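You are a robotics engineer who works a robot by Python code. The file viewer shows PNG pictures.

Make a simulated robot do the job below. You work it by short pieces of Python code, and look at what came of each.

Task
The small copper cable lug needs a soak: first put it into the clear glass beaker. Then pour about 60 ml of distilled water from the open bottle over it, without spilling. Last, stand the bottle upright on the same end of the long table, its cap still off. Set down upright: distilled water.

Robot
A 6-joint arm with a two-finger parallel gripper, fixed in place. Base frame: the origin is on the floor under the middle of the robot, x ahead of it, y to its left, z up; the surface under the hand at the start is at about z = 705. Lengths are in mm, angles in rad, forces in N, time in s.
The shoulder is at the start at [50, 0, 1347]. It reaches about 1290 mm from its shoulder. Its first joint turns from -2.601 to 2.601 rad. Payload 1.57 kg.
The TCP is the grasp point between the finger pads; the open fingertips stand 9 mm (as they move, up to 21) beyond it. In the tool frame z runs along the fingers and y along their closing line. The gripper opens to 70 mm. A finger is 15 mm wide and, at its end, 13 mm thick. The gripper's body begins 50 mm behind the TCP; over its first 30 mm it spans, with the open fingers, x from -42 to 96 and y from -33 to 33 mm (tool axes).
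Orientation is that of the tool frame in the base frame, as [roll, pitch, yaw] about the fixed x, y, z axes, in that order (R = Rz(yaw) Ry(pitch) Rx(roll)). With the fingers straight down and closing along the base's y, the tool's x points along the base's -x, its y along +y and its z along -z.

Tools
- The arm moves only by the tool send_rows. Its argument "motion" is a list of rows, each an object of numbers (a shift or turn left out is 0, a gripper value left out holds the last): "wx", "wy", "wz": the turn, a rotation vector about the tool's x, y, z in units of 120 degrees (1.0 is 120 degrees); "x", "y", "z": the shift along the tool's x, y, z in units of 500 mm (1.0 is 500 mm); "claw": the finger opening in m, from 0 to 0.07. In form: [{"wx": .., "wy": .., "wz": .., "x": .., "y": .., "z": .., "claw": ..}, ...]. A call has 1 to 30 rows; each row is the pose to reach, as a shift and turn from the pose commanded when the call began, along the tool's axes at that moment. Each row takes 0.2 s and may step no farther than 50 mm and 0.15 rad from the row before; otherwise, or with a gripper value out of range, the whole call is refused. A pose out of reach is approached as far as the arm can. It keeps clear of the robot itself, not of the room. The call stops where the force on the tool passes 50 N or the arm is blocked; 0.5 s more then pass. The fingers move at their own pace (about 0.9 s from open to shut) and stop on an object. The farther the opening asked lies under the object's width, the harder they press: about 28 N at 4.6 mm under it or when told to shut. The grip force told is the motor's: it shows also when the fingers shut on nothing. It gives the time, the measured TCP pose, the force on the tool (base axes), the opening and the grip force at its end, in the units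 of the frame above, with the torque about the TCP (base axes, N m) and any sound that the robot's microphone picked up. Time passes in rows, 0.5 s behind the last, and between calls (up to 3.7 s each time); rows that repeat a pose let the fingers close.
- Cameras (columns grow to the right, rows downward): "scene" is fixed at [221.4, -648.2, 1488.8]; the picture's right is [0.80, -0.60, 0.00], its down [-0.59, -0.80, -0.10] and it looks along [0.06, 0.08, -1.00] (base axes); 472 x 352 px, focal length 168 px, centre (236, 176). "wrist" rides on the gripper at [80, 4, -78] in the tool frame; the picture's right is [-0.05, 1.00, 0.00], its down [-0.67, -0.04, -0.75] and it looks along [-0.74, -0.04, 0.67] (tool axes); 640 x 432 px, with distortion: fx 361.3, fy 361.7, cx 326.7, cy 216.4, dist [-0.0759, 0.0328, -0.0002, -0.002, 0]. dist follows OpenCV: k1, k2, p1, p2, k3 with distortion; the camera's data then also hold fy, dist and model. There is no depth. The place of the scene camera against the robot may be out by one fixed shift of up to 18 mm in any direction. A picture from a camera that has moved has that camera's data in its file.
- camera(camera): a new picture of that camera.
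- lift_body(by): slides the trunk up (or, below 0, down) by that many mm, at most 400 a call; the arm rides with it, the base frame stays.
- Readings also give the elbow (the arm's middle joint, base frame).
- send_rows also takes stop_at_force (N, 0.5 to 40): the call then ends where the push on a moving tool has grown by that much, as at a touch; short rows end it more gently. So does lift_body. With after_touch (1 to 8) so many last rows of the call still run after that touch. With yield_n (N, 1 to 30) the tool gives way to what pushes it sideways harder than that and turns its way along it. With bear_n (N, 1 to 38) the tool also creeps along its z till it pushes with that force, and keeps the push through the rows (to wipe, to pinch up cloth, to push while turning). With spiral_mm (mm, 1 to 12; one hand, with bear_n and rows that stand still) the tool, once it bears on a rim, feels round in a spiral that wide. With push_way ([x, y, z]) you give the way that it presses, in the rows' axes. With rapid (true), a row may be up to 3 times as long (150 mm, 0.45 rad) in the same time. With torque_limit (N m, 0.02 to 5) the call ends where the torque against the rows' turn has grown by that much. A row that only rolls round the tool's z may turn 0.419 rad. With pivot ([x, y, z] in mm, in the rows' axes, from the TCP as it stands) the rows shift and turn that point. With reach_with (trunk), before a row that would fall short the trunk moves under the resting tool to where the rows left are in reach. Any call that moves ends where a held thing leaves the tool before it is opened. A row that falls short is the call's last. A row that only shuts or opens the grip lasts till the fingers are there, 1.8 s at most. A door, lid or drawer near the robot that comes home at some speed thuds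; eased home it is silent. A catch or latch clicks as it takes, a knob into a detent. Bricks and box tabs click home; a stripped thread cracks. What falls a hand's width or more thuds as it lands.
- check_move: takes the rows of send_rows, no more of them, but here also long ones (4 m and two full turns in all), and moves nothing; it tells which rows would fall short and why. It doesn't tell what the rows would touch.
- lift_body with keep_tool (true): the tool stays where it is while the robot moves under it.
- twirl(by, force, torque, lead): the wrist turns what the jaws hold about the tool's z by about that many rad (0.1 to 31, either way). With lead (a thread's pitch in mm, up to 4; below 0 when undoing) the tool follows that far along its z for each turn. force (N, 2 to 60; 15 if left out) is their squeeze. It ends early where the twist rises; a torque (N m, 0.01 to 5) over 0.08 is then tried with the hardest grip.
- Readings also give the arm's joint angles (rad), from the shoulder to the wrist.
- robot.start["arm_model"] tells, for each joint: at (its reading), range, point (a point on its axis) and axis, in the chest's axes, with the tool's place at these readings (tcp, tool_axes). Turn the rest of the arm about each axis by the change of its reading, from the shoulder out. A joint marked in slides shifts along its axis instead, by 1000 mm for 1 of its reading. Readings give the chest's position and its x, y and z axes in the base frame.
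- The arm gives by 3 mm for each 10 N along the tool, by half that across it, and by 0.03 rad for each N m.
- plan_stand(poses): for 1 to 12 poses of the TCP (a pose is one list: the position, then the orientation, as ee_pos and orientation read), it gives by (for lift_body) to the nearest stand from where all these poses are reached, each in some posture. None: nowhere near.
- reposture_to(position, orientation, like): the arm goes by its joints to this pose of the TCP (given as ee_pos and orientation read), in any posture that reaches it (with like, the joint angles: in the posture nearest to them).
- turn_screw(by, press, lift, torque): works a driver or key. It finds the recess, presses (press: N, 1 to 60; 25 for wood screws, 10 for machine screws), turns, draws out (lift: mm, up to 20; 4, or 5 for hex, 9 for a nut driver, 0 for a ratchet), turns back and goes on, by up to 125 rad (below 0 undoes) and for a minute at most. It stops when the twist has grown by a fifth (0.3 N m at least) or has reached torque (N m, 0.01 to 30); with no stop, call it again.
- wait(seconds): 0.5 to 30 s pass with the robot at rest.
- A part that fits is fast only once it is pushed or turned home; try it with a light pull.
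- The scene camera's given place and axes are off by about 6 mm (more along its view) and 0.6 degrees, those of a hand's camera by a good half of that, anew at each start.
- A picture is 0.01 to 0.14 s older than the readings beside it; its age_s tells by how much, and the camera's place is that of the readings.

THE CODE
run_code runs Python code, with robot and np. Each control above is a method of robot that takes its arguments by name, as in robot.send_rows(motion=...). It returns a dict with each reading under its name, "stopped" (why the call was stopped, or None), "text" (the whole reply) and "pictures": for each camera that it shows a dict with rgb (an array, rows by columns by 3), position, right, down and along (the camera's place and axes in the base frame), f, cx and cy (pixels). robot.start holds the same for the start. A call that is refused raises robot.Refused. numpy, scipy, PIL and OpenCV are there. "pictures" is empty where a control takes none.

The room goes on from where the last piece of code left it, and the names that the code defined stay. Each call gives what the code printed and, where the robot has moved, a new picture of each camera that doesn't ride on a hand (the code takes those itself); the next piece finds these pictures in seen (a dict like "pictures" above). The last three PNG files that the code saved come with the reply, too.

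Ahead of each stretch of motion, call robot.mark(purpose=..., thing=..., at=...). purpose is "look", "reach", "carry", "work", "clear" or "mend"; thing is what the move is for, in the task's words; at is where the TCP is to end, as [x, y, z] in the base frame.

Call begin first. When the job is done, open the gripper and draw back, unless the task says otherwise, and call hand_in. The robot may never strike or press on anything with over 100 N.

Request:
begin()

```text
The code runs in /workdir/runs/start0.
t: 0.0
ee_pos: [150.0, -725.3, 1160.1]
orientation: [-3.141, 0.001, -3.14]
wrist_force: [0.4, 0.6, -0.6]
moment: [-0.03, 0.01, 0.01]
finger_gap: 69.6
grip_force: 0.0
joint angles: [1.435, 0.0, 0.113, 0.14, 0.0, -1.571, -1.435]
elbow: [133.9, -627.0, 1348.8]
trunk travel left (down, up): [-842.0, 128.0]
chest position: [0.6, 0.4, 1346.3]
chest axes: [[1.0, 0.0004, 0.0001], [-0.0004, 1.0, 0.0], [-0.0001, 0.0, 1.0]]
at 0 s; pictures: scene
```

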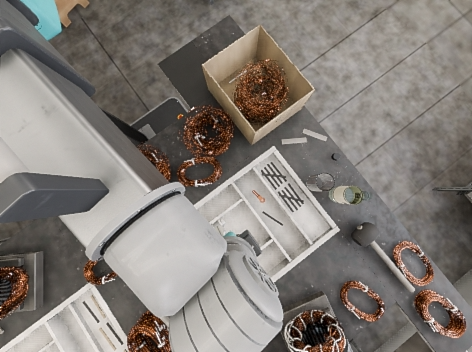

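```python
from PIL import Image
import cv2
print({k:v for k,v in robot.start.items() if k not in('pictures','text')})
def save(p,name,scale=1,crop=None):
    im=Image.fromarray(np.asarray(p['rgb']).astype(np.uint8))
    if crop: im=im.crop(crop)
    if scale!=1: im=im.resize((int(im.width*scale),int(im.height*scale)),Image.LANCZOS)
    im.save(name)
s0=robot.camera(camera='scene')['pictures']['scene']
r=robot.camera(camera='wrist'); w0=r['pictures']['wrist']
print({k:v for k,v in s0.items() if k!='rgb'});print({k:v for k,v in w0.items() if k!='rgb'})
save(s0,'s.png',3); save(w0,'w.png',2); save(s0,'s2.png',7,(230,110,400,260))
```

```text
{'stopped': None, 't': 0.0, 'ee_pos': [150.0, -725.3, 1160.1], 'orientation': [-3.141, 0.001, -3.14], 'wrist_force': [0.4, 0.6, -0.6], 'moment': [-0.03, 0.01, 0.01], 'finger_gap': 69.6, 'grip_force': 0.0, 'joint angles': [1.435, 0.0, 0.113, 0.14, 0.0, -1.571, -1.435], 'elbow': [133.9, -627.0, 1348.8], 'trunk travel left (down, up)': [-842.0, 128.0], 'chest position': [0.6, 0.4, 1346.3], 'chest axes': [[1.0, 0.0004, 0.0001], [-0.0004, 1.0, 0.0], [-0.0001, 0.0, 1.0]], 'arm_model': {'at': [1.43466, 0.0, 0.11257, 0.13998, 0.00017, -1.57062, -1.43501], 'range': [[-2.56563, 2.56563], [0.0, 0.0], [0.0, 0.31416], [0.0, 0.31416], [-2.86234, 2.86234], [-2.00713, 2.00713], [-3.00197, 3.00197]], 'point': [[50.1, 0.1, -109.8], [50.1, 0.1, 0.2], [114.2, -468.2, 0.2], [136.0, -626.7, 0.2], [136.0, -626.7, 0.2], [149.5, -725.7, 0.2], [149.6, -725.7, -64.8]], 'axis': [[-0.0001, 0.0, -1.0], [0.0, 0.0, 0.0], [0.1358, -0.9907, 0.0], [0.1358, -0.9907, 0.0], [0.1358, -0.9907, 0.0], [-0.9907, -0.1358, -0.0002], [0.0002, -0.0002, -1.0]], 'slides': [False, False, True, True, False, False, False], 'tcp': [149.6, -725.8, -185.9], 'tool_axes': [[-1.0, -0.0004, -0.0002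], [-0.0004, 1.0, -0.0002], [0.0002, -0.0002, -1.0]]}}
{'position': array([ 221.4, -648.2, 1488.8]), 'right': array([ 0.802 , -0.5974,  0.    ]), 'down': array([-0.5946, -0.7983, -0.0951]), 'along': array([ 0.0568,  0.0763, -0.9955]), 'f': 167.7, 'cx': 236.0, 'cy': 176.0, 'age_s': 0.043}
{'position': array([  69. , -721.7, 1239.7]), 'right': array([ 5.280e-02,  9.986e-01, -4.000e-04]), 'down': array([ 0.6671, -0.035 ,  0.7441]), 'along': array([ 0.7431, -0.0396, -0.668 ]), 'f': 361.3, 'cx': 326.7, 'cy': 216.4, 'fy': 361.7, 'dist': array([-0.0759,  0.0328, -0.0002, -0.002 ,  0.    ]), 'model': 'radial', 'age_s': 0.037}
at 0 s; pictures: s.png, w.png, s2.png
```

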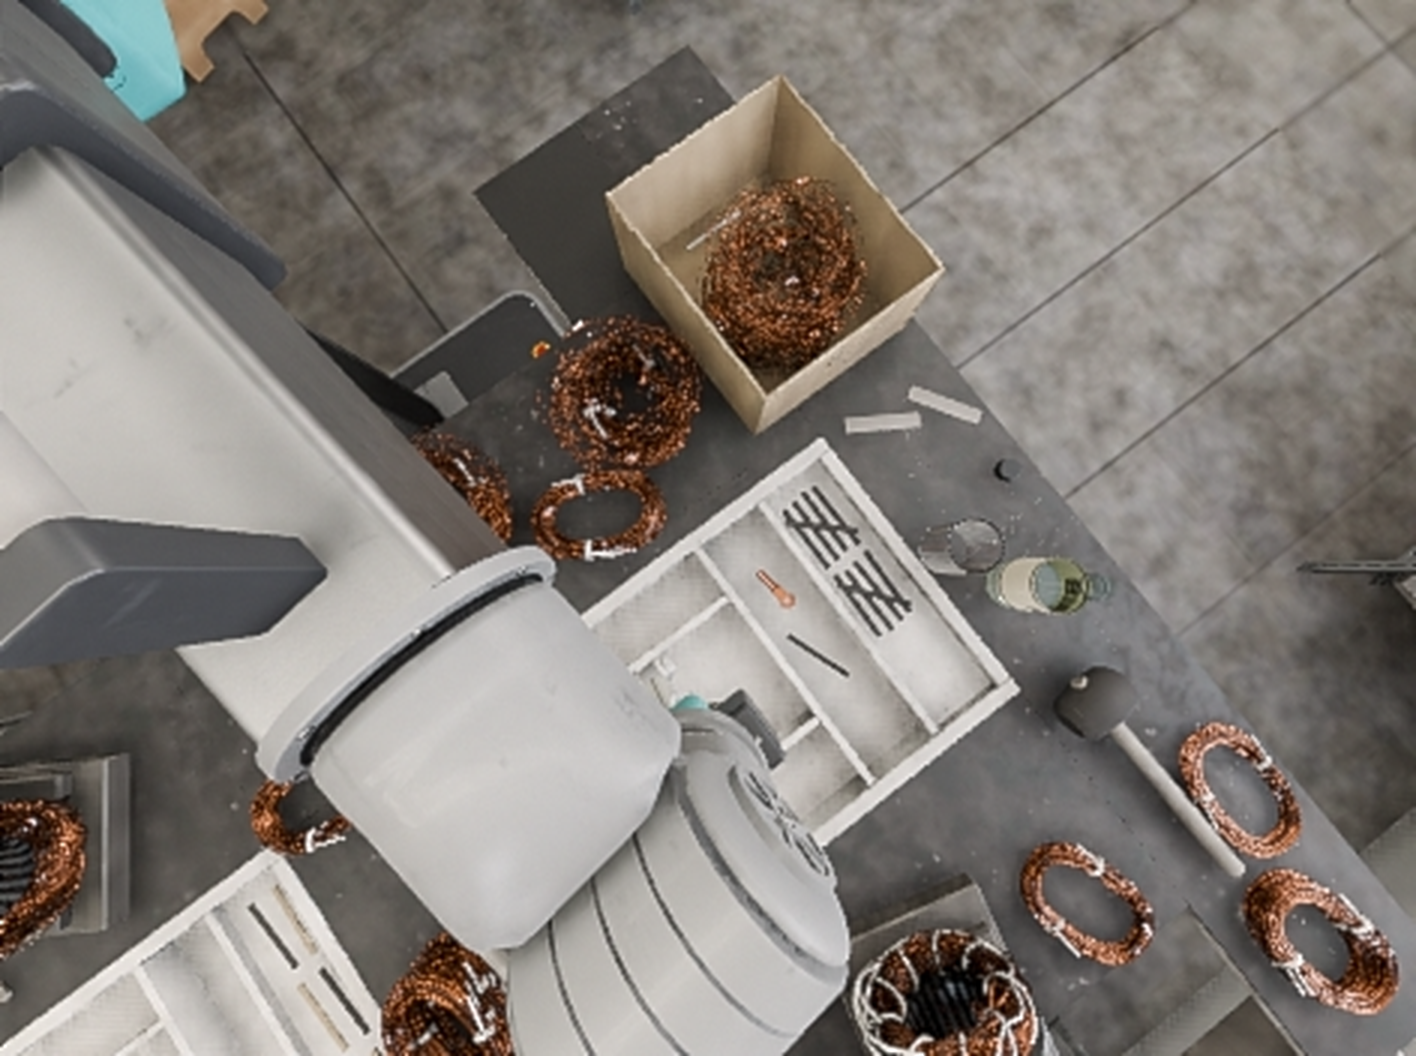

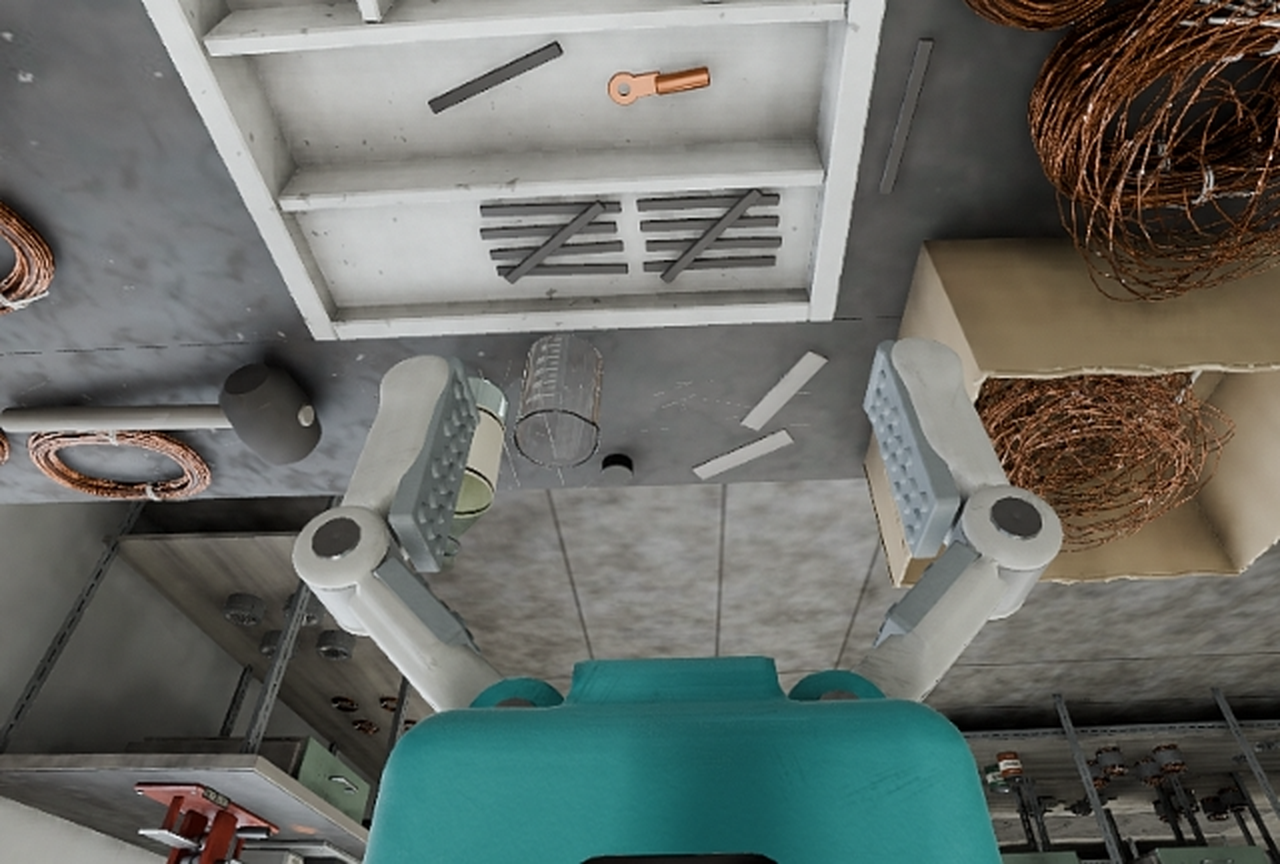

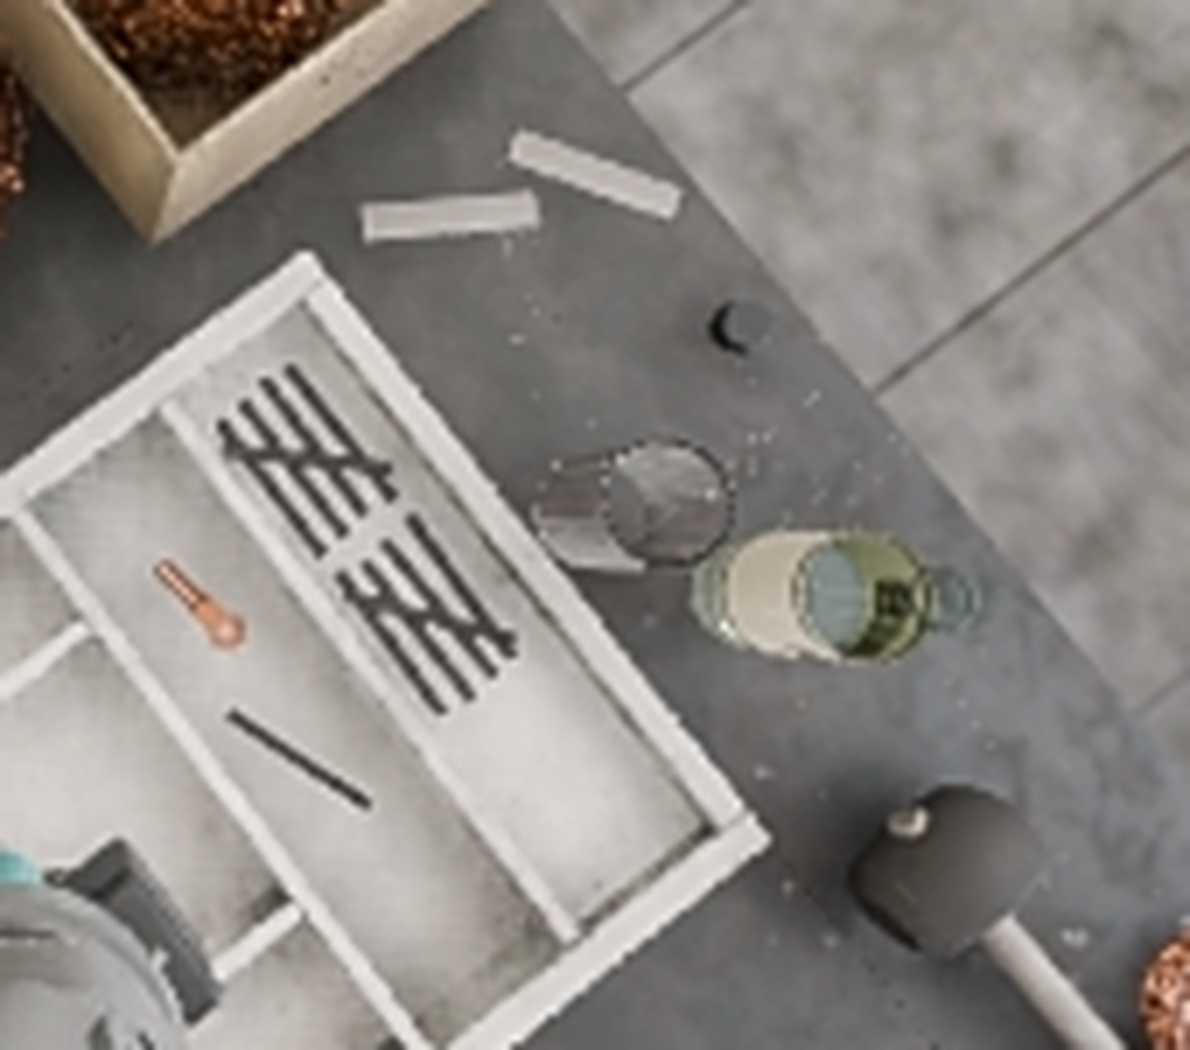

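```python
from scipy.spatial.transform import Rotation as Rot
def ray(p,u,v):
    if 'dist' in p:
        K=np.array([[p['f'],0,p['cx']],[0,p['fy'],p['cy']],[0,0,1]])
        x,y=cv2.undistortPoints(np.array([[[u,v]]],float),K,np.array(p['dist'],float))[0,0]
    else: x,y=(u-p['cx'])/p['f'],(v-p['cy'])/p['f']
    d=x*p['right']+y*p['down']+p['along']
    return np.array(p['position'],float),d/np.linalg.norm(d)
def onz(p,u,v,z):
    o,d=ray(p,u,v); return o+d*(z-o[2])/d[2]
def proj(p,P):
    P=np.atleast_2d(P)-p['position']
    c=np.stack([P@p['right'],P@p['down'],P@p['along']],1)
    if 'dist' in p:
        K=np.array([[p['f'],0,p['cx']],[0,p['fy'],p['cy']],[0,0,1]])
        return cv2.projectPoints(c.astype(float),np.zeros(3),np.zeros(3),K,np.array(p['dist'],float))[0][:,0]
    return c[:,:2]/c[:,2:]*p['f']+[p['cx'],p['cy']]
def tri(*obs):
    A=np.zeros((3,3));b=np.zeros(3);rs=[ray(*o) for o in obs]
    for o,d in rs:
        M=np.eye(3)-np.outer(d,d);A+=M;b+=M@o
    X=np.linalg.solve(A,b)
    return X.round(1),[round(float(np.linalg.norm(np.cross(X-o,d))),1) for o,d in rs]
def S(x,y): return (s0,230+x/7-.5,110+y/7-.5)
def W(x,y): return (w0,x/2-.5,y/2-.5)
print('ring',tri(S(227,630),W(624,89)))
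print('barrel end',tri(S(160,566),W(709,76)))
print('cap',tri(S(745,325),W(618,468)))
print('beaker top',tri(S(669,502),W(557,437)))
print('tray c1',tri(S(306,250),W(833,320)))
print('tray c2',tri(S(772,838),W(313,340)))
print('strip',tri(S(362,222),W(820,356)),tri(S(538,208),W(748,425)),tri(S(680,205),W(698,473)),tri(S(515,145),W(789,435)))
print('stick',tri(S(230,713),W(560,48)),tri(S(369,806),W(432,107)))
save(w0,'w.png',8,(200,150,340,300)); save(w0,'w2.png',10,(280,15,380,75)); save(s0,'s2.png',16,(298,160,378,215))
```

```text
ring (array([ 301.5, -755.2,  665.8]), [2.7, 2.7])
barrel end (array([ 289.8, -690.4,  678.6]), [1.6, 1.6])
cap (array([ 688.3, -792.6,  731.4]), [2.6, 2.6])
beaker top (array([ 531.2, -828.2,  823.2]), [2.7, 2.7])
tray c1 (array([ 488.6, -580.6,  731.6]), [2.5, 2.5])
tray c2 (array([  492.1, -1060.8,   725.2]), [5.1, 5.1])
strip (array([ 528.4, -588.2,  735.2]), [2.6, 2.6]) (array([ 633.3, -650.2,  723.7]), [2.7, 2.7]) (array([ 709.4, -704.5,  725.4]), [1.9, 1.9]) (array([ 644.9, -607.1,  729.7]), [2.3, 2.3])
stick (array([ 268.4, -801.3,  665.3]), [2.3, 2.3]) (array([ 305.7, -908. ,  668.9]), [3.3, 3.3])
at 0 s; pictures: w.png, w2.png, s2.png
```

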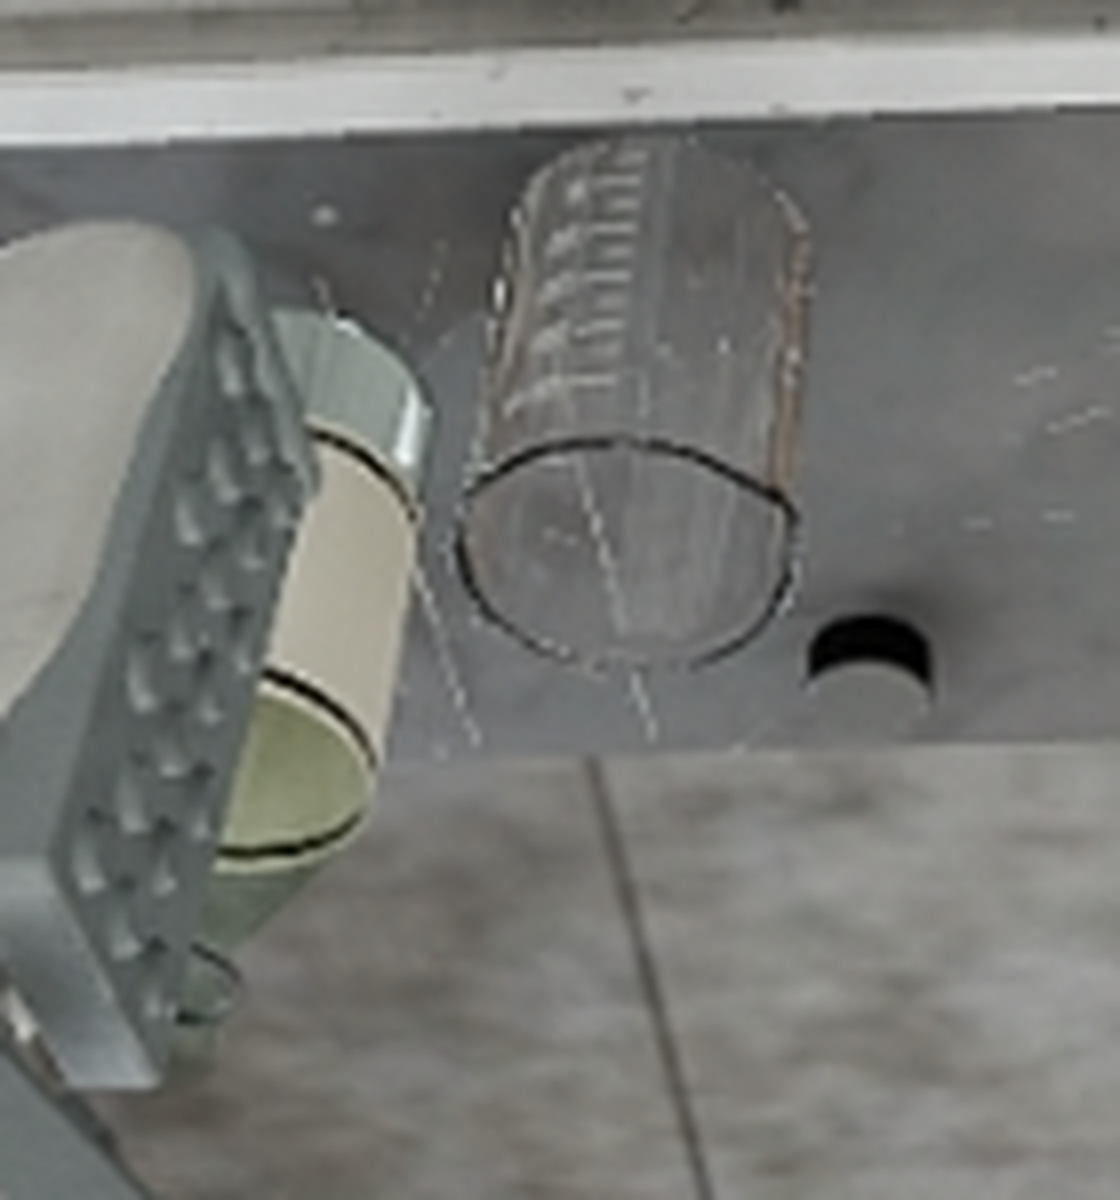

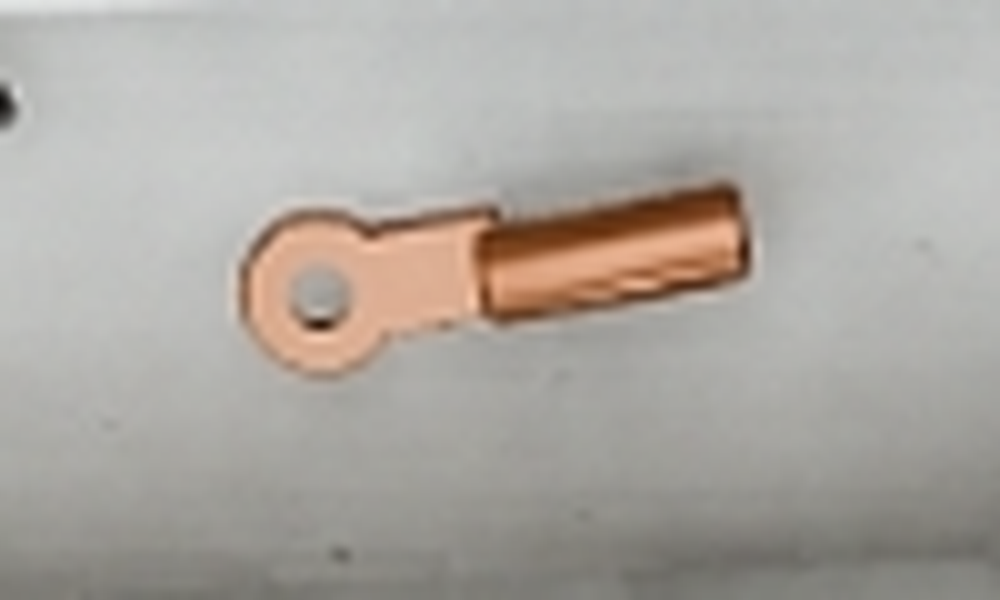

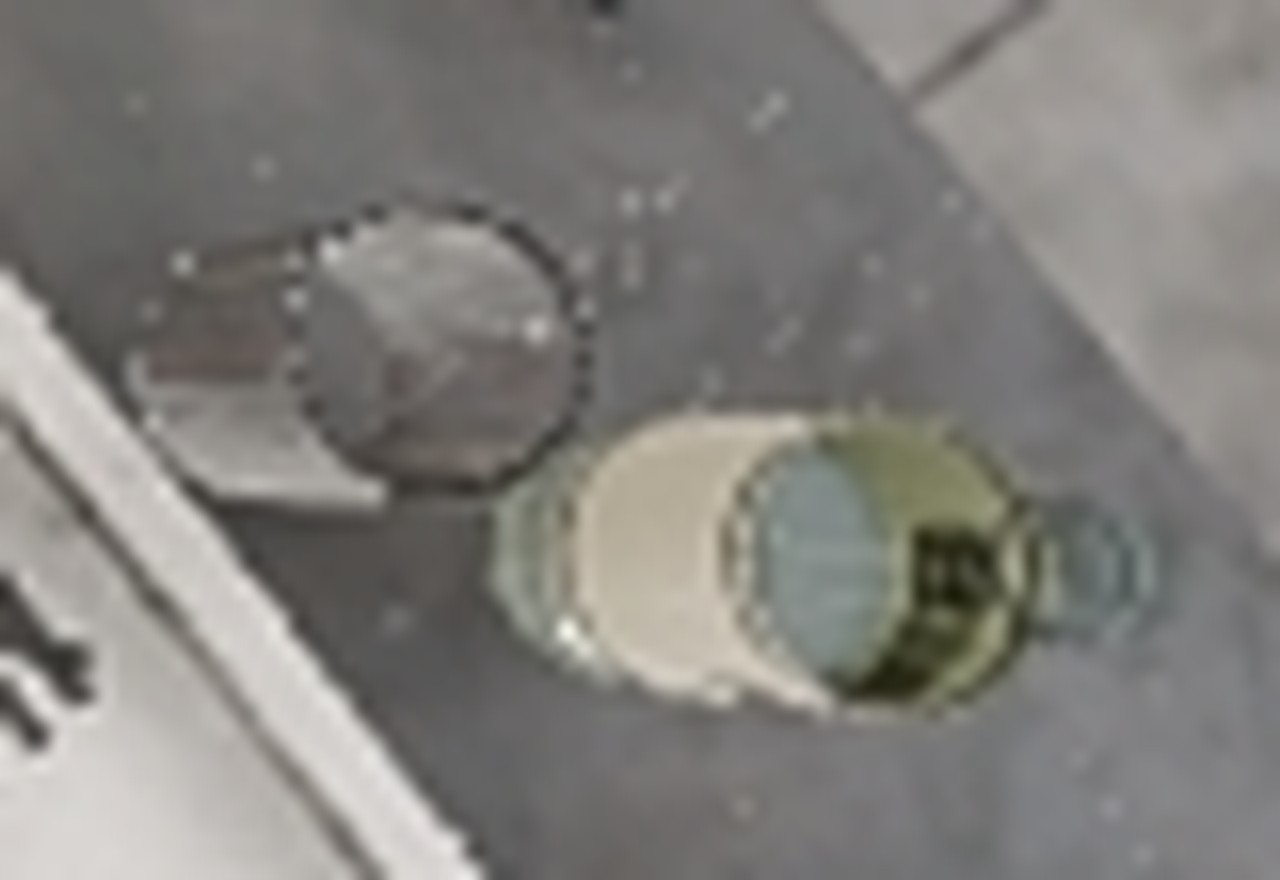

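```python
def W2(x,y): return (w0,280+x/10-.5,15+y/10-.5)
def W1(x,y): return (w0,200+x/8-.5,150+y/8-.5)
def S2(x,y): return (s0,298+x/16-.5,160+y/16-.5)
for n,q,z in [('ringend',(240,303),707),('hole',(320,295),707),('ringtop',(318,208),707),('ringbot',(322,380),707),('bar0',(485,275),712),('bar1',(745,228),712),('barw',(610,205),712),('barw',(630,303),712)]:
    print(n,onz(*W2(*q),z).round(1))
print('scene',onz(*S(227,630),707),onz(*S(160,566),712))
for z in (785,795,805,815,825):
    print(z,[onz(*W1(*q),z).round(0) for q in [(458,545),(797,550),(625,440),(630,670)]], onz(*S2(440,350),z).round(0),np.linalg.norm(onz(*S2(440,205),z)-onz(*S2(440,492),z)))
print('beaker base',onz(*W1(660,135),700),onz(*W1(515,230),700),onz(*W1(810,230),700),onz(*S2(258,380),700))
print('bottle base',onz(*S2(615,560),700),onz(*S2(490,560),700))
for z in (860,880,900,920): print(z,onz(*S2(1090,570),z),onz(*W1(175,1020),z))
print('strip',onz(*S(362,222),701),onz(*W(820,356),701),onz(*S(680,205),701),onz(*W(698,473),701))
print('cap',onz(*S(745,325),715),onz(*W1(870,700),715))
print('hammer',onz(*S(945,870),745),onz(*W(270,412),745))
```

```text
ringend [ 286.  -767.1  707. ]
hole [ 285.5 -755.3  707. ]
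ringtop [ 273.  -754.5  707. ]
ringbot [ 298.  -756.1  707. ]
bar0 [ 281.8 -731.1  712. ]
bar1 [ 276.9 -693.7  712. ]
barw [ 272.8 -712.8  712. ]
barw [ 286.9 -710.3  712. ]
scene [ 296.941136   -747.34249522  707.        ] [ 286.50781004 -687.14162173  712.        ]
785 [array([ 571., -881.,  785.]), array([ 577., -801.,  785.]), array([ 538., -836.,  785.]), array([ 620., -848.,  785.])] [ 548. -836.  785.] 75.60268924564225
795 [array([ 560., -878.,  795.]), array([ 566., -799.,  795.]), array([ 528., -834.,  795.]), array([ 608., -845.,  795.])] [ 543. -833.  795.] 74.52848223732114
805 [array([ 549., -874.,  805.]), array([ 555., -798.,  805.]), array([ 517., -831.,  805.]), array([ 596., -842.,  805.])] [ 539. -831.  805.] 73.45427522900005
815 [array([ 538., -871.,  815.]), array([ 544., -796.,  815.]), array([ 507., -829.,  815.]), array([ 583., -839.,  815.])] [ 534. -828.  815.] 72.38006822067887
825 [array([ 527., -867.,  825.]), array([ 533., -794.,  825.]), array([ 497., -826.,  825.]), array([ 571., -836.,  825.])] [ 529. -825.  825.] 71.30586121235768
beaker base [ 519.83820648 -832.62545291  700.        ] [ 548.54616096 -873.41128155  700.        ] [ 552.57020058 -799.5334079   700.        ] [ 538.876674   -833.43227612  700.        ]
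bottle base [ 589.25546869 -936.57248833  700.        ] [ 559.95975256 -914.75046737  700.        ]
860 [ 601.86342688 -945.93729701  860.        ] [ 657.2795449  -958.69579287  860.        ]
880 [ 589.76217285 -936.4672812   880.        ] [ 626.29300053 -946.21247483  880.        ]
900 [ 577.66091881 -926.9972654   900.        ] [ 595.30645616 -933.7291568   900.        ]
920 [ 565.55966477 -917.52724959  920.        ] [ 564.31991178 -921.24583877  920.        ]
strip [ 541.4109104  -582.94720103  701.        ] [ 560.61103111 -581.75018177  701.        ] [ 724.47606676 -704.34845183  701.        ] [ 740.55393696 -705.55264871  701.        ]
cap [ 697.77960483 -792.98012413  715.        ] [ 721.87407336 -799.35774825  715.        ]
hammer [  558.8042449 -1123.1046244   745.       ] [  566.26201492 -1136.11673011   745.        ]
at 0 s; pictures: none, as the robot has not moved
```

```python
def Rof(o): return Rot.from_euler('xyz',o).as_matrix()
def eul(R): return Rot.from_matrix(R).as_euler('xyz').tolist()
cur={'p':np.array(robot.start['ee_pos']),'R':Rof(robot.start['orientation'])}
def row(p,R,claw=None,base=None):
    b=base or cur
    d=b['R'].T@(np.array(p)-b['p'])/500
    w=Rot.from_matrix(b['R'].T@R).as_rotvec()/np.radians(120)
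    r=dict(x=float(d[0]),y=float(d[1]),z=float(d[2]),wx=float(w[0]),wy=float(w[1]),wz=float(w[2]))
    if claw is not None: r['claw']=float(claw)/1000
    return r
for dz in (-20,-50,-100,-400):
    r=robot.check_move(motion=[row(cur['p']+[0,0,dz],cur['R'])]); print(dz,r['text'])
print(r)
print(robot.plan_stand(poses=[[282,-720,715]+eul(cur['R'])]))
```

```text
-20 would fall short: row 1 (row 1: the arm can't take that pose from this posture; short by 20.0 mm and 0.0 rad; no clear posture reaches the last pose from here; with reach_with the robot looks for a place from which the rows are in reach)
-50 would fall short: row 1 (row 1: the arm can't take that pose from this posture; short by 49.0 mm and 0.0 rad; the last pose is in reach with the trunk moved by -50.0 mm; with reach_with the robot looks for a place from which the rows are in reach)
-100 would fall short: row 1 (row 1: the arm can't take that pose from this posture; short by 100.0 mm and 0.0 rad; the last pose is in reach with the trunk moved by -100.0 mm; with reach_with the robot looks for a place from which the rows are in reach)
-400 would fall short: row 1 (row 1: the arm can't take that pose from this posture; short by 399.0 mm and 0.0 rad; the last pose is in reach with the trunk moved by -400.0 mm; with reach_with the robot looks for a place from which the rows are in reach)
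{'stopped': None, 'text': "would fall short: row 1 (row 1: the arm can't take that pose from this posture; short by 399.0 mm and 0.0 rad; the last pose is in reach with the trunk moved by -400.0 mm; with reach_with the robot looks for a place from which the rows are in reach)", 'would fall short': "row 1 (row 1: the arm can't take that pose from this posture; short by 399.0 mm and 0.0 rad; the last pose is in reach with the trunk moved by -400.0 mm; with reach_with the robot looks for a place from which the rows are in reach)", 'pictures': {}}
{'stopped': None, 'text': 'by: None', 'by': None, 'pictures': {}}
at 0 s; pictures: scene
```

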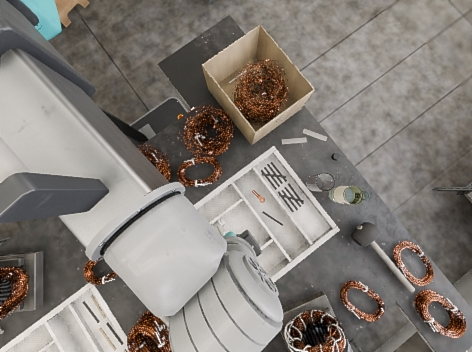

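```python
LT=186.1; SH=np.array([50.6,0.5])
def Rz(a): return Rot.from_rotvec([0,0,a]).as_matrix()
def Ry(a): return Rot.from_rotvec([0,a,0]).as_matrix()
def Rx(a): return Rot.from_rotvec([a,0,0]).as_matrix()
R00=np.array([[0,0,1],[0,1,0],[-1,0,0.]])  # tool axes at zero joints (z ahead, x down)
def fkR(q0,q4,q5,q6): return Rz(-q0)@Rx(q4)@Ry(-q5)@Rx(q6)@R00
print(fkR(1.435,0,-1.571,-1.435).round(3))
def ik(p,R):
    wc=np.array(p)-LT*R[:,2]; d=wc[:2]-SH; q0=-np.arctan2(d[1],d[0])
    a,b,c=Rot.from_matrix(Rz(q0)@R@R00.T).as_euler('XYX')
    return dict(q0=round(q0,3),r=round(np.hypot(*d),1),wc=wc.round(1),q4=round(a,3),q5=round(-b,3),q6=round(c,3))
print(ik(cur['p'],cur['R']))
def toolR(az,tilt,camup=True):
    # tool z leans by tilt from straight down toward azimuth az; camup: tool x points toward az / up
    h=np.array([np.cos(az),np.sin(az),0]);u=np.array([0,0,1.])
    z=h*np.sin(tilt)-u*np.cos(tilt); x=h*np.cos(tilt)+u*np.sin(tilt)
    if not camup: x=-x
    return np.stack([x,np.cross(z,x),z],1)
def wcof(p,R): return np.array(p)-LT*R[:,2]
def ease(n):
    t=np.arange(1,n+1)/n; return 0.35*t+0.65*(1-np.cos(np.pi*t))/2
def path(wc_xy,R,n,start=None):
    b=start or cur
    w0_=wcof(b['p'],b['R']); w1=np.array([wc_xy[0],wc_xy[1],w0_[2]])
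    rv=Rot.from_matrix(b['R'].T@R).as_rotvec(); out=[]
    for s in ease(n):
        Rs=b['R']@Rot.from_rotvec(rv*s).as_matrix(); out.append((w0_+(w1-w0_)*s+LT*Rs[:,2],Rs))
    return out
def steps(P):
    Q=[(cur['p'],cur['R'])]+list(P)
    return max(np.linalg.norm(a[0]-b[0]) for a,b in zip(Q,Q[1:])),max(Rot.from_matrix(a[1].T@b[1]).magnitude() for a,b in zip(Q,Q[1:]))
def brief(r):
    print({k:r[k] for k in r if k not in('text','pictures','chest axes','elbow')})
def go(P,claw=None,**kw):
    cl=claw if hasattr(claw,'__len__') else [claw]*len(P)
    r=robot.send_rows(motion=[row(p,R,c) for (p,R),c in zip(P,cl)],**kw)
    if r['stopped']: cur['p']=np.array(r['ee_pos']);cur['R']=Rof(r['orientation'])
    else: cur['p']=np.array(P[-1][0]);cur['R']=P[-1][1]
    brief(r); print('cmd',cur['p'].round(1),'err',(np.array(r['ee_pos'])-cur['p']).round(1),Rot.from_matrix(cur['R'].T@Rof(r['orientation'])).as_rotvec().round(4))
    return r
def lift(by,**kw):
    r=robot.lift_body(by=float(by),**kw)
    if r['stopped']: cur['p']=np.array(r['ee_pos'])
    else: cur['p']=cur['p']+[0,0,by]
    brief(r); print('cmd',cur['p'].round(1),'err',(np.array(r['ee_pos'])-cur['p']).round(1)); return r
Rg=toolR(np.radians(-83),np.radians(38))
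pg=np.array([279,-706,712])-Rg@[-4.3,0,16.2]
print(pg,ik(pg,Rg))
P=path(wcof(pg,Rg)[:2],Rg,18); print(steps(P))
for p,R in P[::3]: print(ik(p,R))
print(robot.check_move(motion=[row(p,R) for p,R in P])['text'])
def S3(x,y): return (s0,x/3-.5,y/3-.5)
print('box',onz(*S3(757,433),700),[ (z,onz(*S3(765,397),z).round(0)) for z in (850,900,950)], tri(S3(765,397),W(980,375)), tri(S3(943,268),W(899,586)))
```

```text
[[-1.  0. -0.]
 [-0.  1.  0.]
 [ 0.  0. -1.]]
{'q0': np.float64(1.435), 'r': np.float64(732.4), 'wc': array([ 149.8, -725.2, 1346.2]), 'q4': np.float64(0.001), 'q5': np.float64(-1.57), 'q6': np.float64(-1.437)}
[ 278.19745751 -699.46381594  727.41311855] {'q0': np.float64(1.221), 'r': np.float64(624.0), 'wc': array([ 264.2, -585.7,  874.1]), 'q4': np.float64(-0.174), 'q5': np.float64(-0.928), 'q6': np.float64(-2.856)}
(np.float64(12.998855927666), 0.13552783662970092)
{'q0': np.float64(1.431), 'r': np.float64(729.5), 'wc': array([ 152.6, -721.8, 1346.2]), 'q4': np.float64(-0.013), 'q5': np.float64(-1.558), 'q6': np.float64(-1.472)}
{'q0': np.float64(1.406), 'r': np.float64(713.9), 'wc': array([ 167.4, -703.7, 1346.2]), 'q4': np.float64(-0.078), 'q5': np.float64(-1.488), 'q6': np.float64(-1.655)}
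{'q0': np.float64(1.368), 'r': np.float64(691.1), 'wc': array([ 189.9, -676.4, 1346.2]), 'q4': np.float64(-0.156), 'q5': np.float64(-1.365), 'q6': np.float64(-1.924)}
{'q0': np.float64(1.32), 'r': np.float64(666.2), 'wc': array([ 215.7, -644.9, 1346.2]), 'q4': np.float64(-0.207), 'q5': np.float64(-1.21), 'q6': np.float64(-2.232)}
{'q0': np.float64(1.273), 'r': np.float64(644.4), 'wc': array([ 239.8, -615.5, 1346.2]), 'q4': np.float64(-0.214), 'q5': np.float64(-1.064), 'q6': np.float64(-2.53)}
{'q0': np.float64(1.236), 'r': np.float64(629.4), 'wc': array([ 257.5, -593.9, 1346.2]), 'q4': np.float64(-0.19), 'q5': np.float64(-0.963), 'q6': np.float64(-2.763)}
every row is in reach
box [ 420.42136262 -508.54653492  700.        ] [(850, array([ 420., -503.,  850.])), (900, array([ 405., -514.,  900.])), (950, array([ 389., -526.,  950.]))] (array([ 409.8, -515.4,  888.8]), [4.0, 4.0]) (array([ 691. , -515.1,  888.2]), [2.9, 2.9])
at 0 s; pictures: scene
```

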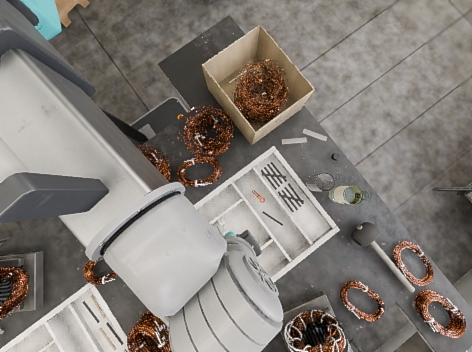

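```python
robot.mark(purpose='reach',thing='copper cable lug',at=pg.tolist())
r=go(P,claw=36)
w1=robot.camera(camera='wrist')['pictures']['wrist']; s1=robot.camera(camera='scene')['pictures']['scene']
print({k:v for k,v in w1.items() if k!='rgb'})
save(w1,'w.png',2); save(s1,'s.png',3)
```

```text
{'stopped': None, 't': 4.0, 'ee_pos': [277.8, -700.5, 1199.9], 'orientation': [-3.138, -0.66, -1.456], 'wrist_force': [0.4, 0.2, 0.8], 'moment': [0.03, 0.0, 0.01], 'finger_gap': 35.7, 'grip_force': 0.0, 'joint angles': [1.222, 0.0, 0.059, 0.086, -0.173, -0.929, -2.852], "joints allow a turn about the tool's z of": [5.76, -0.175], 'trunk travel left (down, up)': [-842.0, 128.0], 'chest position': [0.7, 0.5, 1346.7]}
cmd [ 278.2 -699.5 1199.6] err [-0.4 -1.   0.3] [-0.0009 -0.0032  0.0058]
{'position': array([ 276.3, -715.5, 1310.2]), 'right': array([-0.9963, -0.0779, -0.0364]), 'down': array([-0.0831,  0.9806,  0.1775]), 'along': array([ 0.0219,  0.1799, -0.9834]), 'f': 361.3, 'cx': 326.7, 'cy': 216.4, 'fy': 361.7, 'dist': array([-0.0759,  0.0328, -0.0002, -0.002 ,  0.    ]), 'model': 'radial', 'age_s': 0.045}
at 4 s; pictures: scene, w.png, s.png
```

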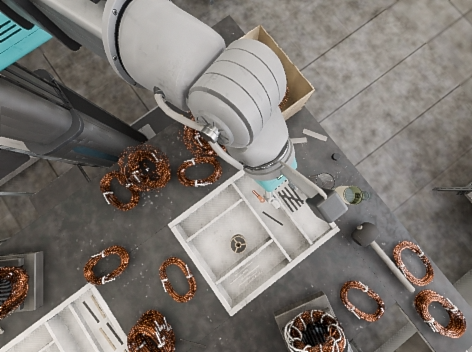

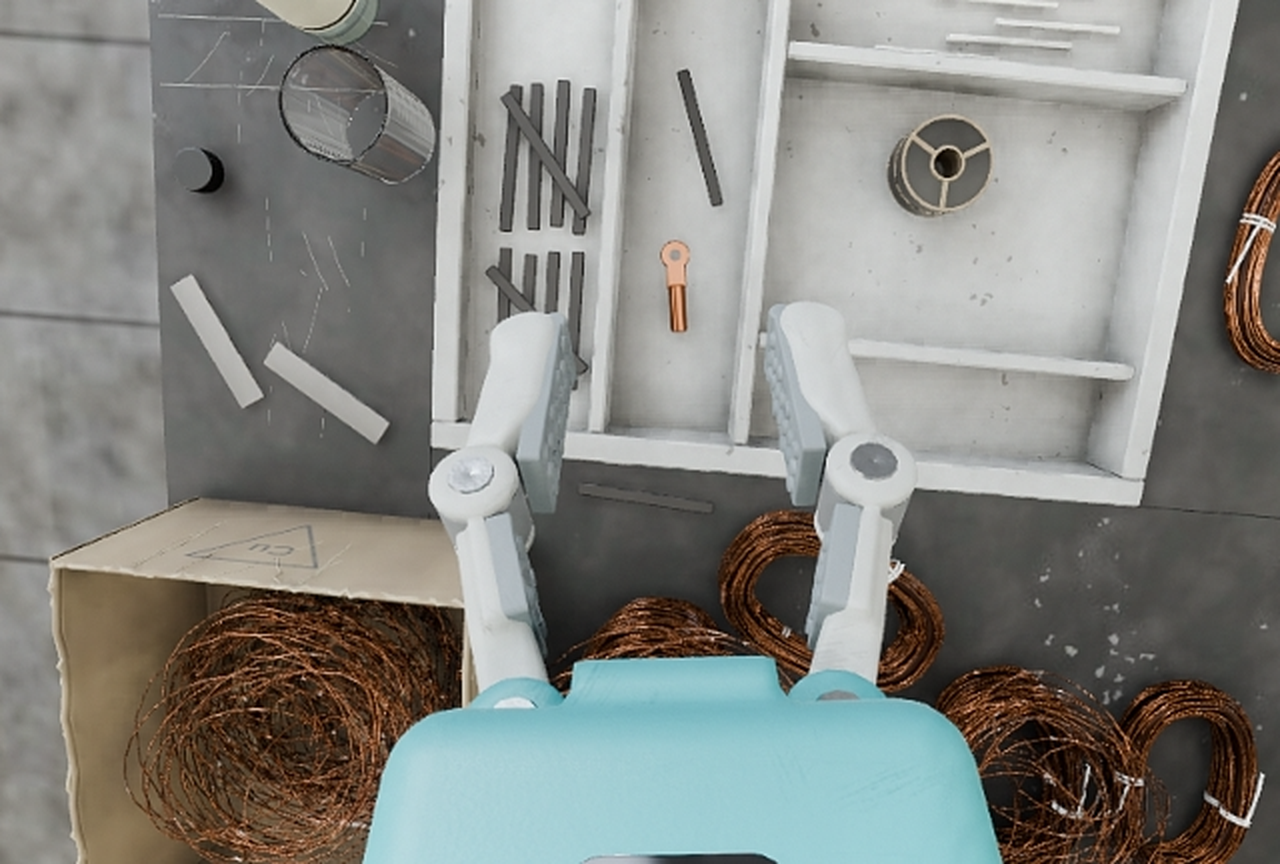

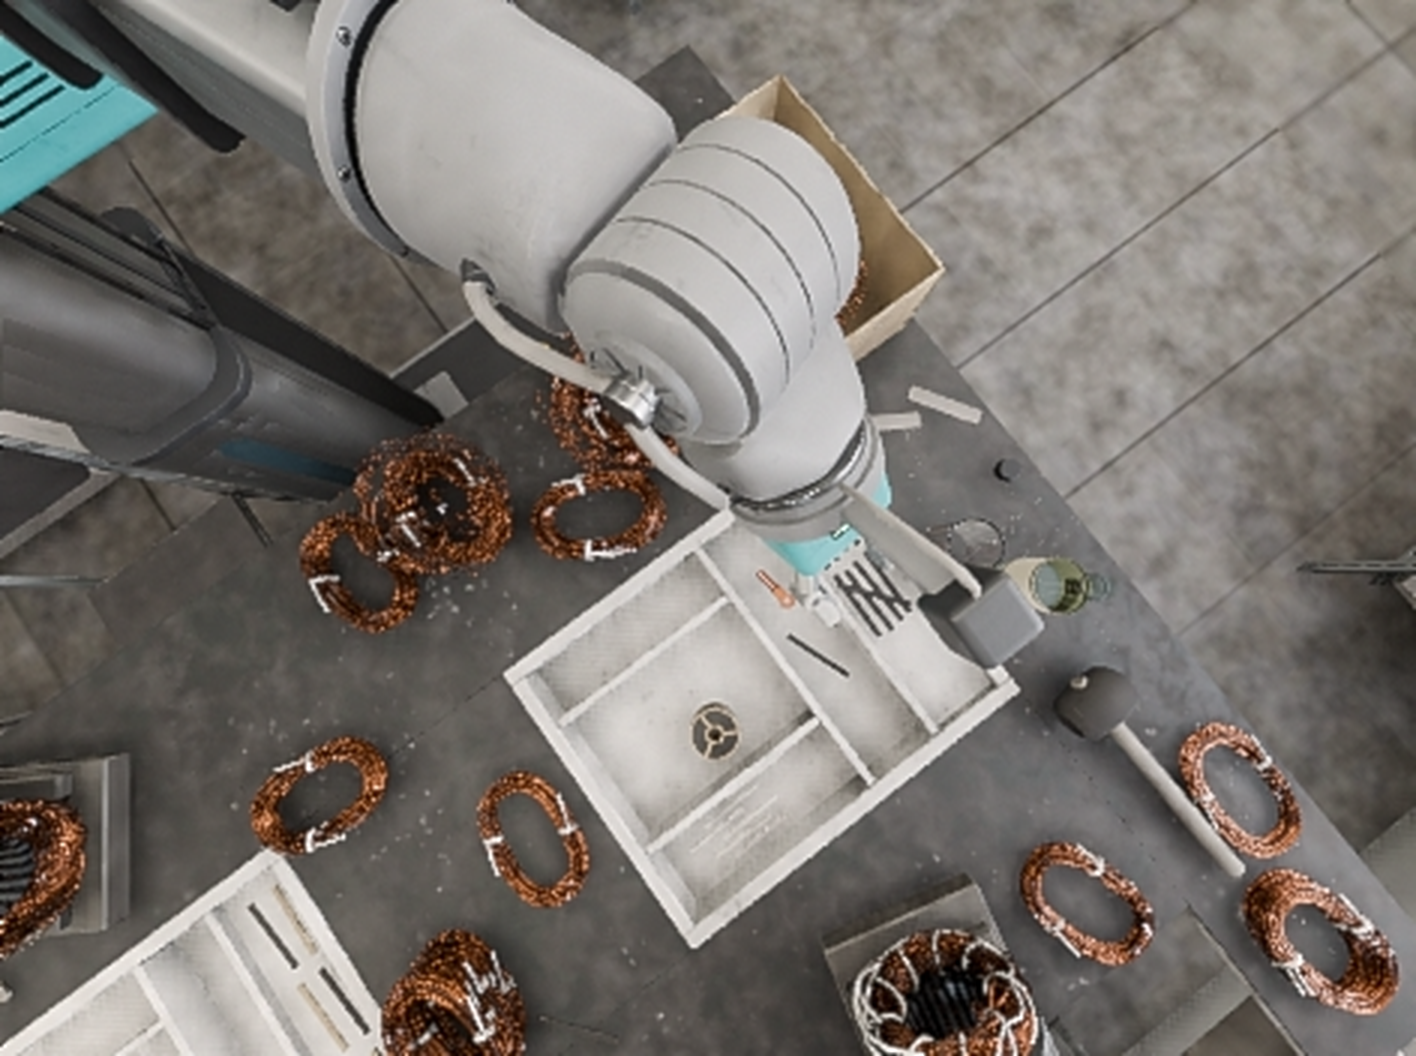

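```python
def V(p,x,y,s=2,o=(0,0)): return (p,o[0]+x/s-.5,o[1]+y/s-.5)
print('hole',tri(W2(320,295),V(w1,675.5,255)))
print('barrel end',tri(W2(745,228),V(w1,679,331)))
print('stick',tri(W(560,48),V(w1,717,205)),tri(W(432,107),V(w1,683,70)))
print('tray c1',tri(W(833,320),V(w1,432,446)))
print('strip',tri(W(820,356),V(w1,382,434)),tri(W(748,425),V(w1,270,352)),tri(W(698,473),V(w1,180,280)),tri(W(789,435),V(w1,253,402)))
print('cap',tri(W1(870,700),V(w1,192,170)))
print('beaker',tri(W1(627,553),V(w1,333,105)))
print('box',tri(W(899,586),V(w1,51,560)), tri(W(980,375),V(w1,466,607)))
print('divider',tri(W(823,177),V(w1,597,432)),tri(W(845,10),V(w1,739,444)))
save(w1,'a.png',10,(125,0,235,105)); save(w1,'b.png',12,(315,110,360,175)); save(w1,'c.png',5,(200,140,470,360))
```

```text
hole (array([ 284. , -754.5,  710.6]), [0.6, 0.6])
barrel end (array([ 276.1, -693.5,  714. ]), [0.3, 0.3])
stick (array([ 253.9, -796.8,  708.2]), [0.7, 0.7]) (array([ 289.6, -898. ,  708.3]), [0.5, 0.5])
tray c1 (array([ 460.8, -592. ,  766.4]), [0.3, 0.3])
strip (array([ 500.9, -598.3,  766.5]), [0.5, 0.5]) (array([ 596. , -655.9,  758.8]), [1.6, 1.6]) (array([ 670.7, -706.3,  757. ]), [0.9, 0.9]) (array([ 608.3, -615.3,  762.9]), [1.3, 1.3])
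cap (array([ 645.4, -788.6,  776.3]), [1.6, 1.6])
beaker (array([ 500.3, -822.2,  852.9]), [1.4, 1.4])
box (array([ 654.6, -530.2,  909.4]), [0.2, 0.2]) (array([ 389. , -530.6,  912.3]), [1.8, 1.8])
divider (array([ 333.1, -613.4,  760.2]), [0.9, 0.9]) (array([ 222.4, -612.2,  757.9]), [0.2, 0.2])
at 4 s; pictures: a.png, b.png, c.png
```

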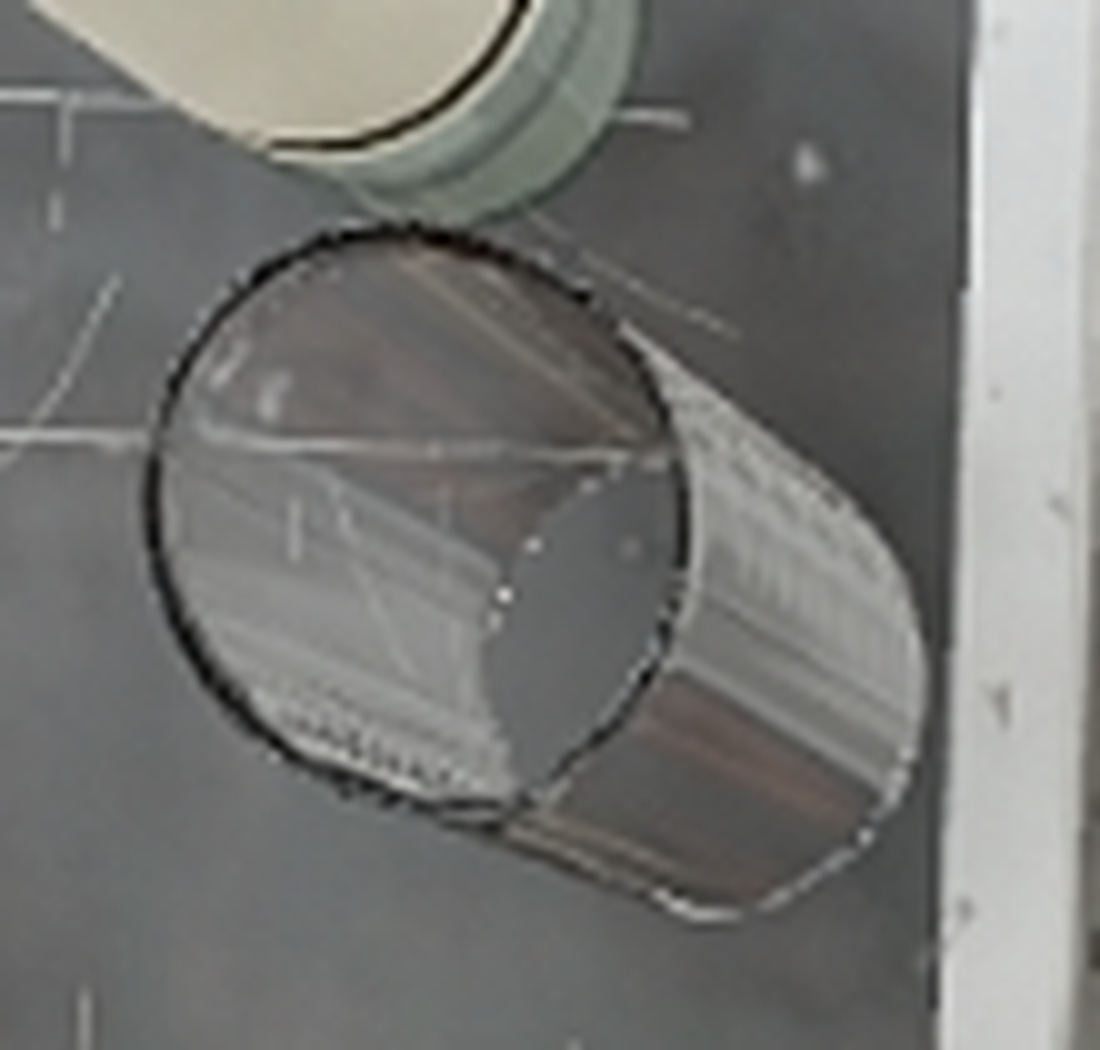

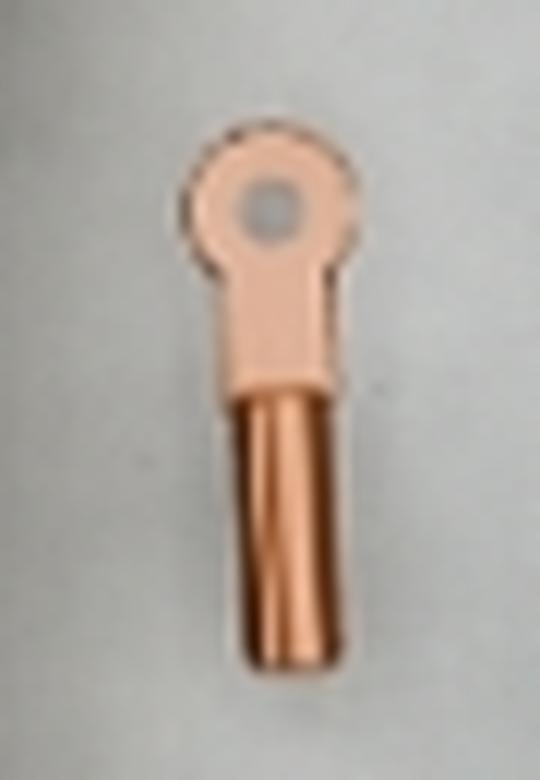

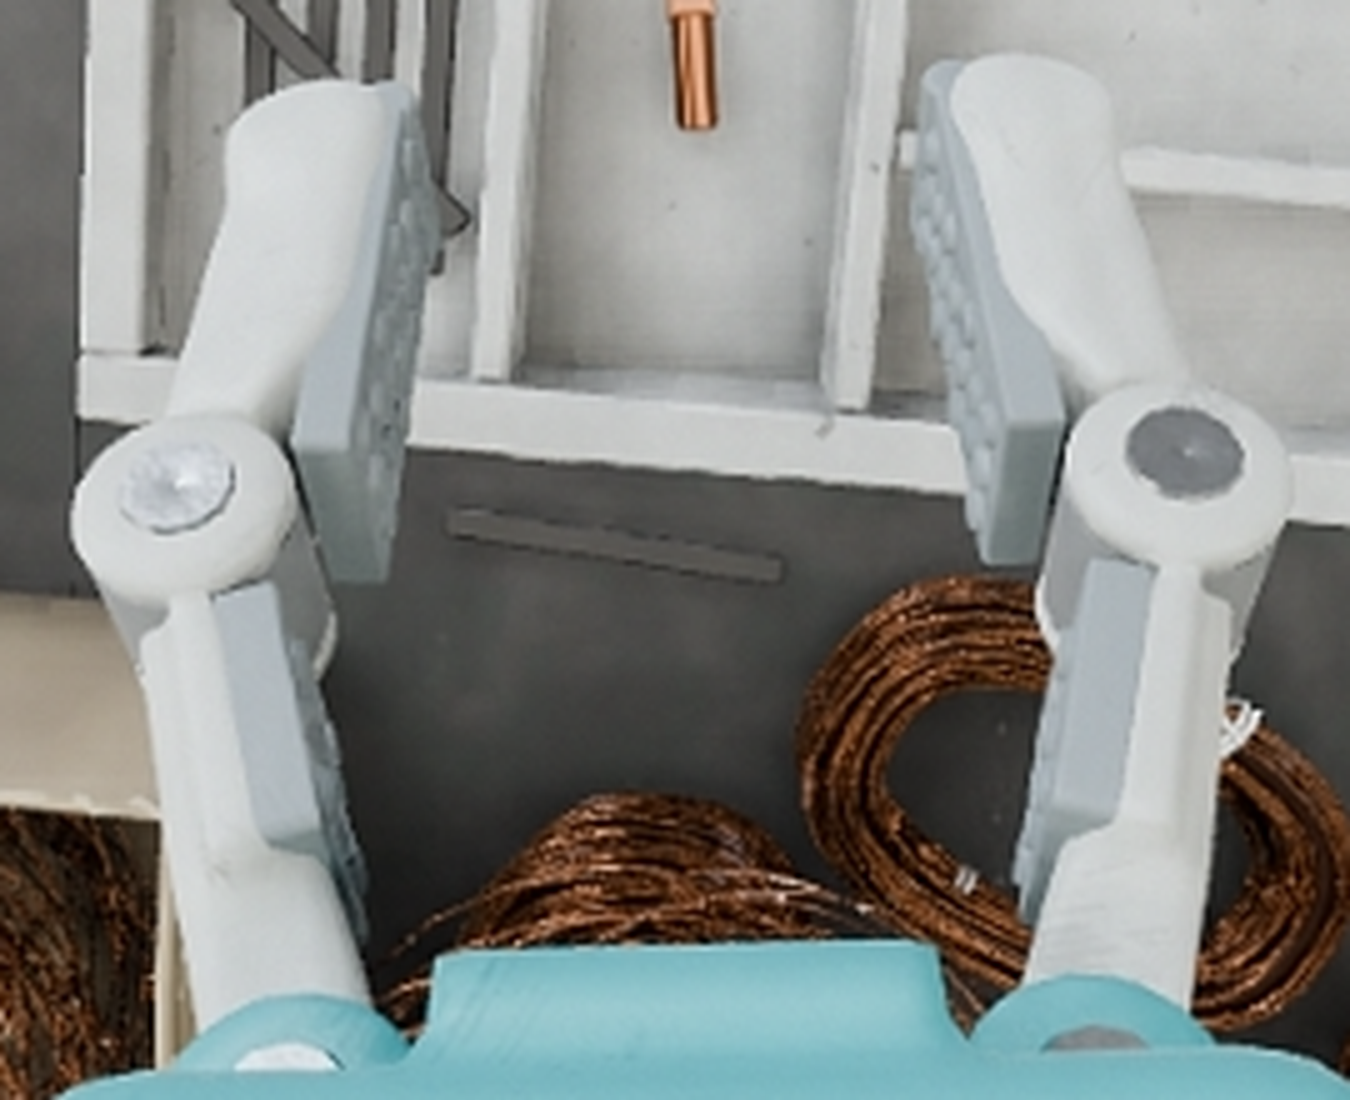

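```python
save(w0,'a.png',7,(470,0,640,170)); save(w1,'b.png',4,(260,240,640,432)); save(s0,'c.png',14,(165,95,245,195))
```

```text
at 4 s; pictures: a.png, b.png, c.png
```

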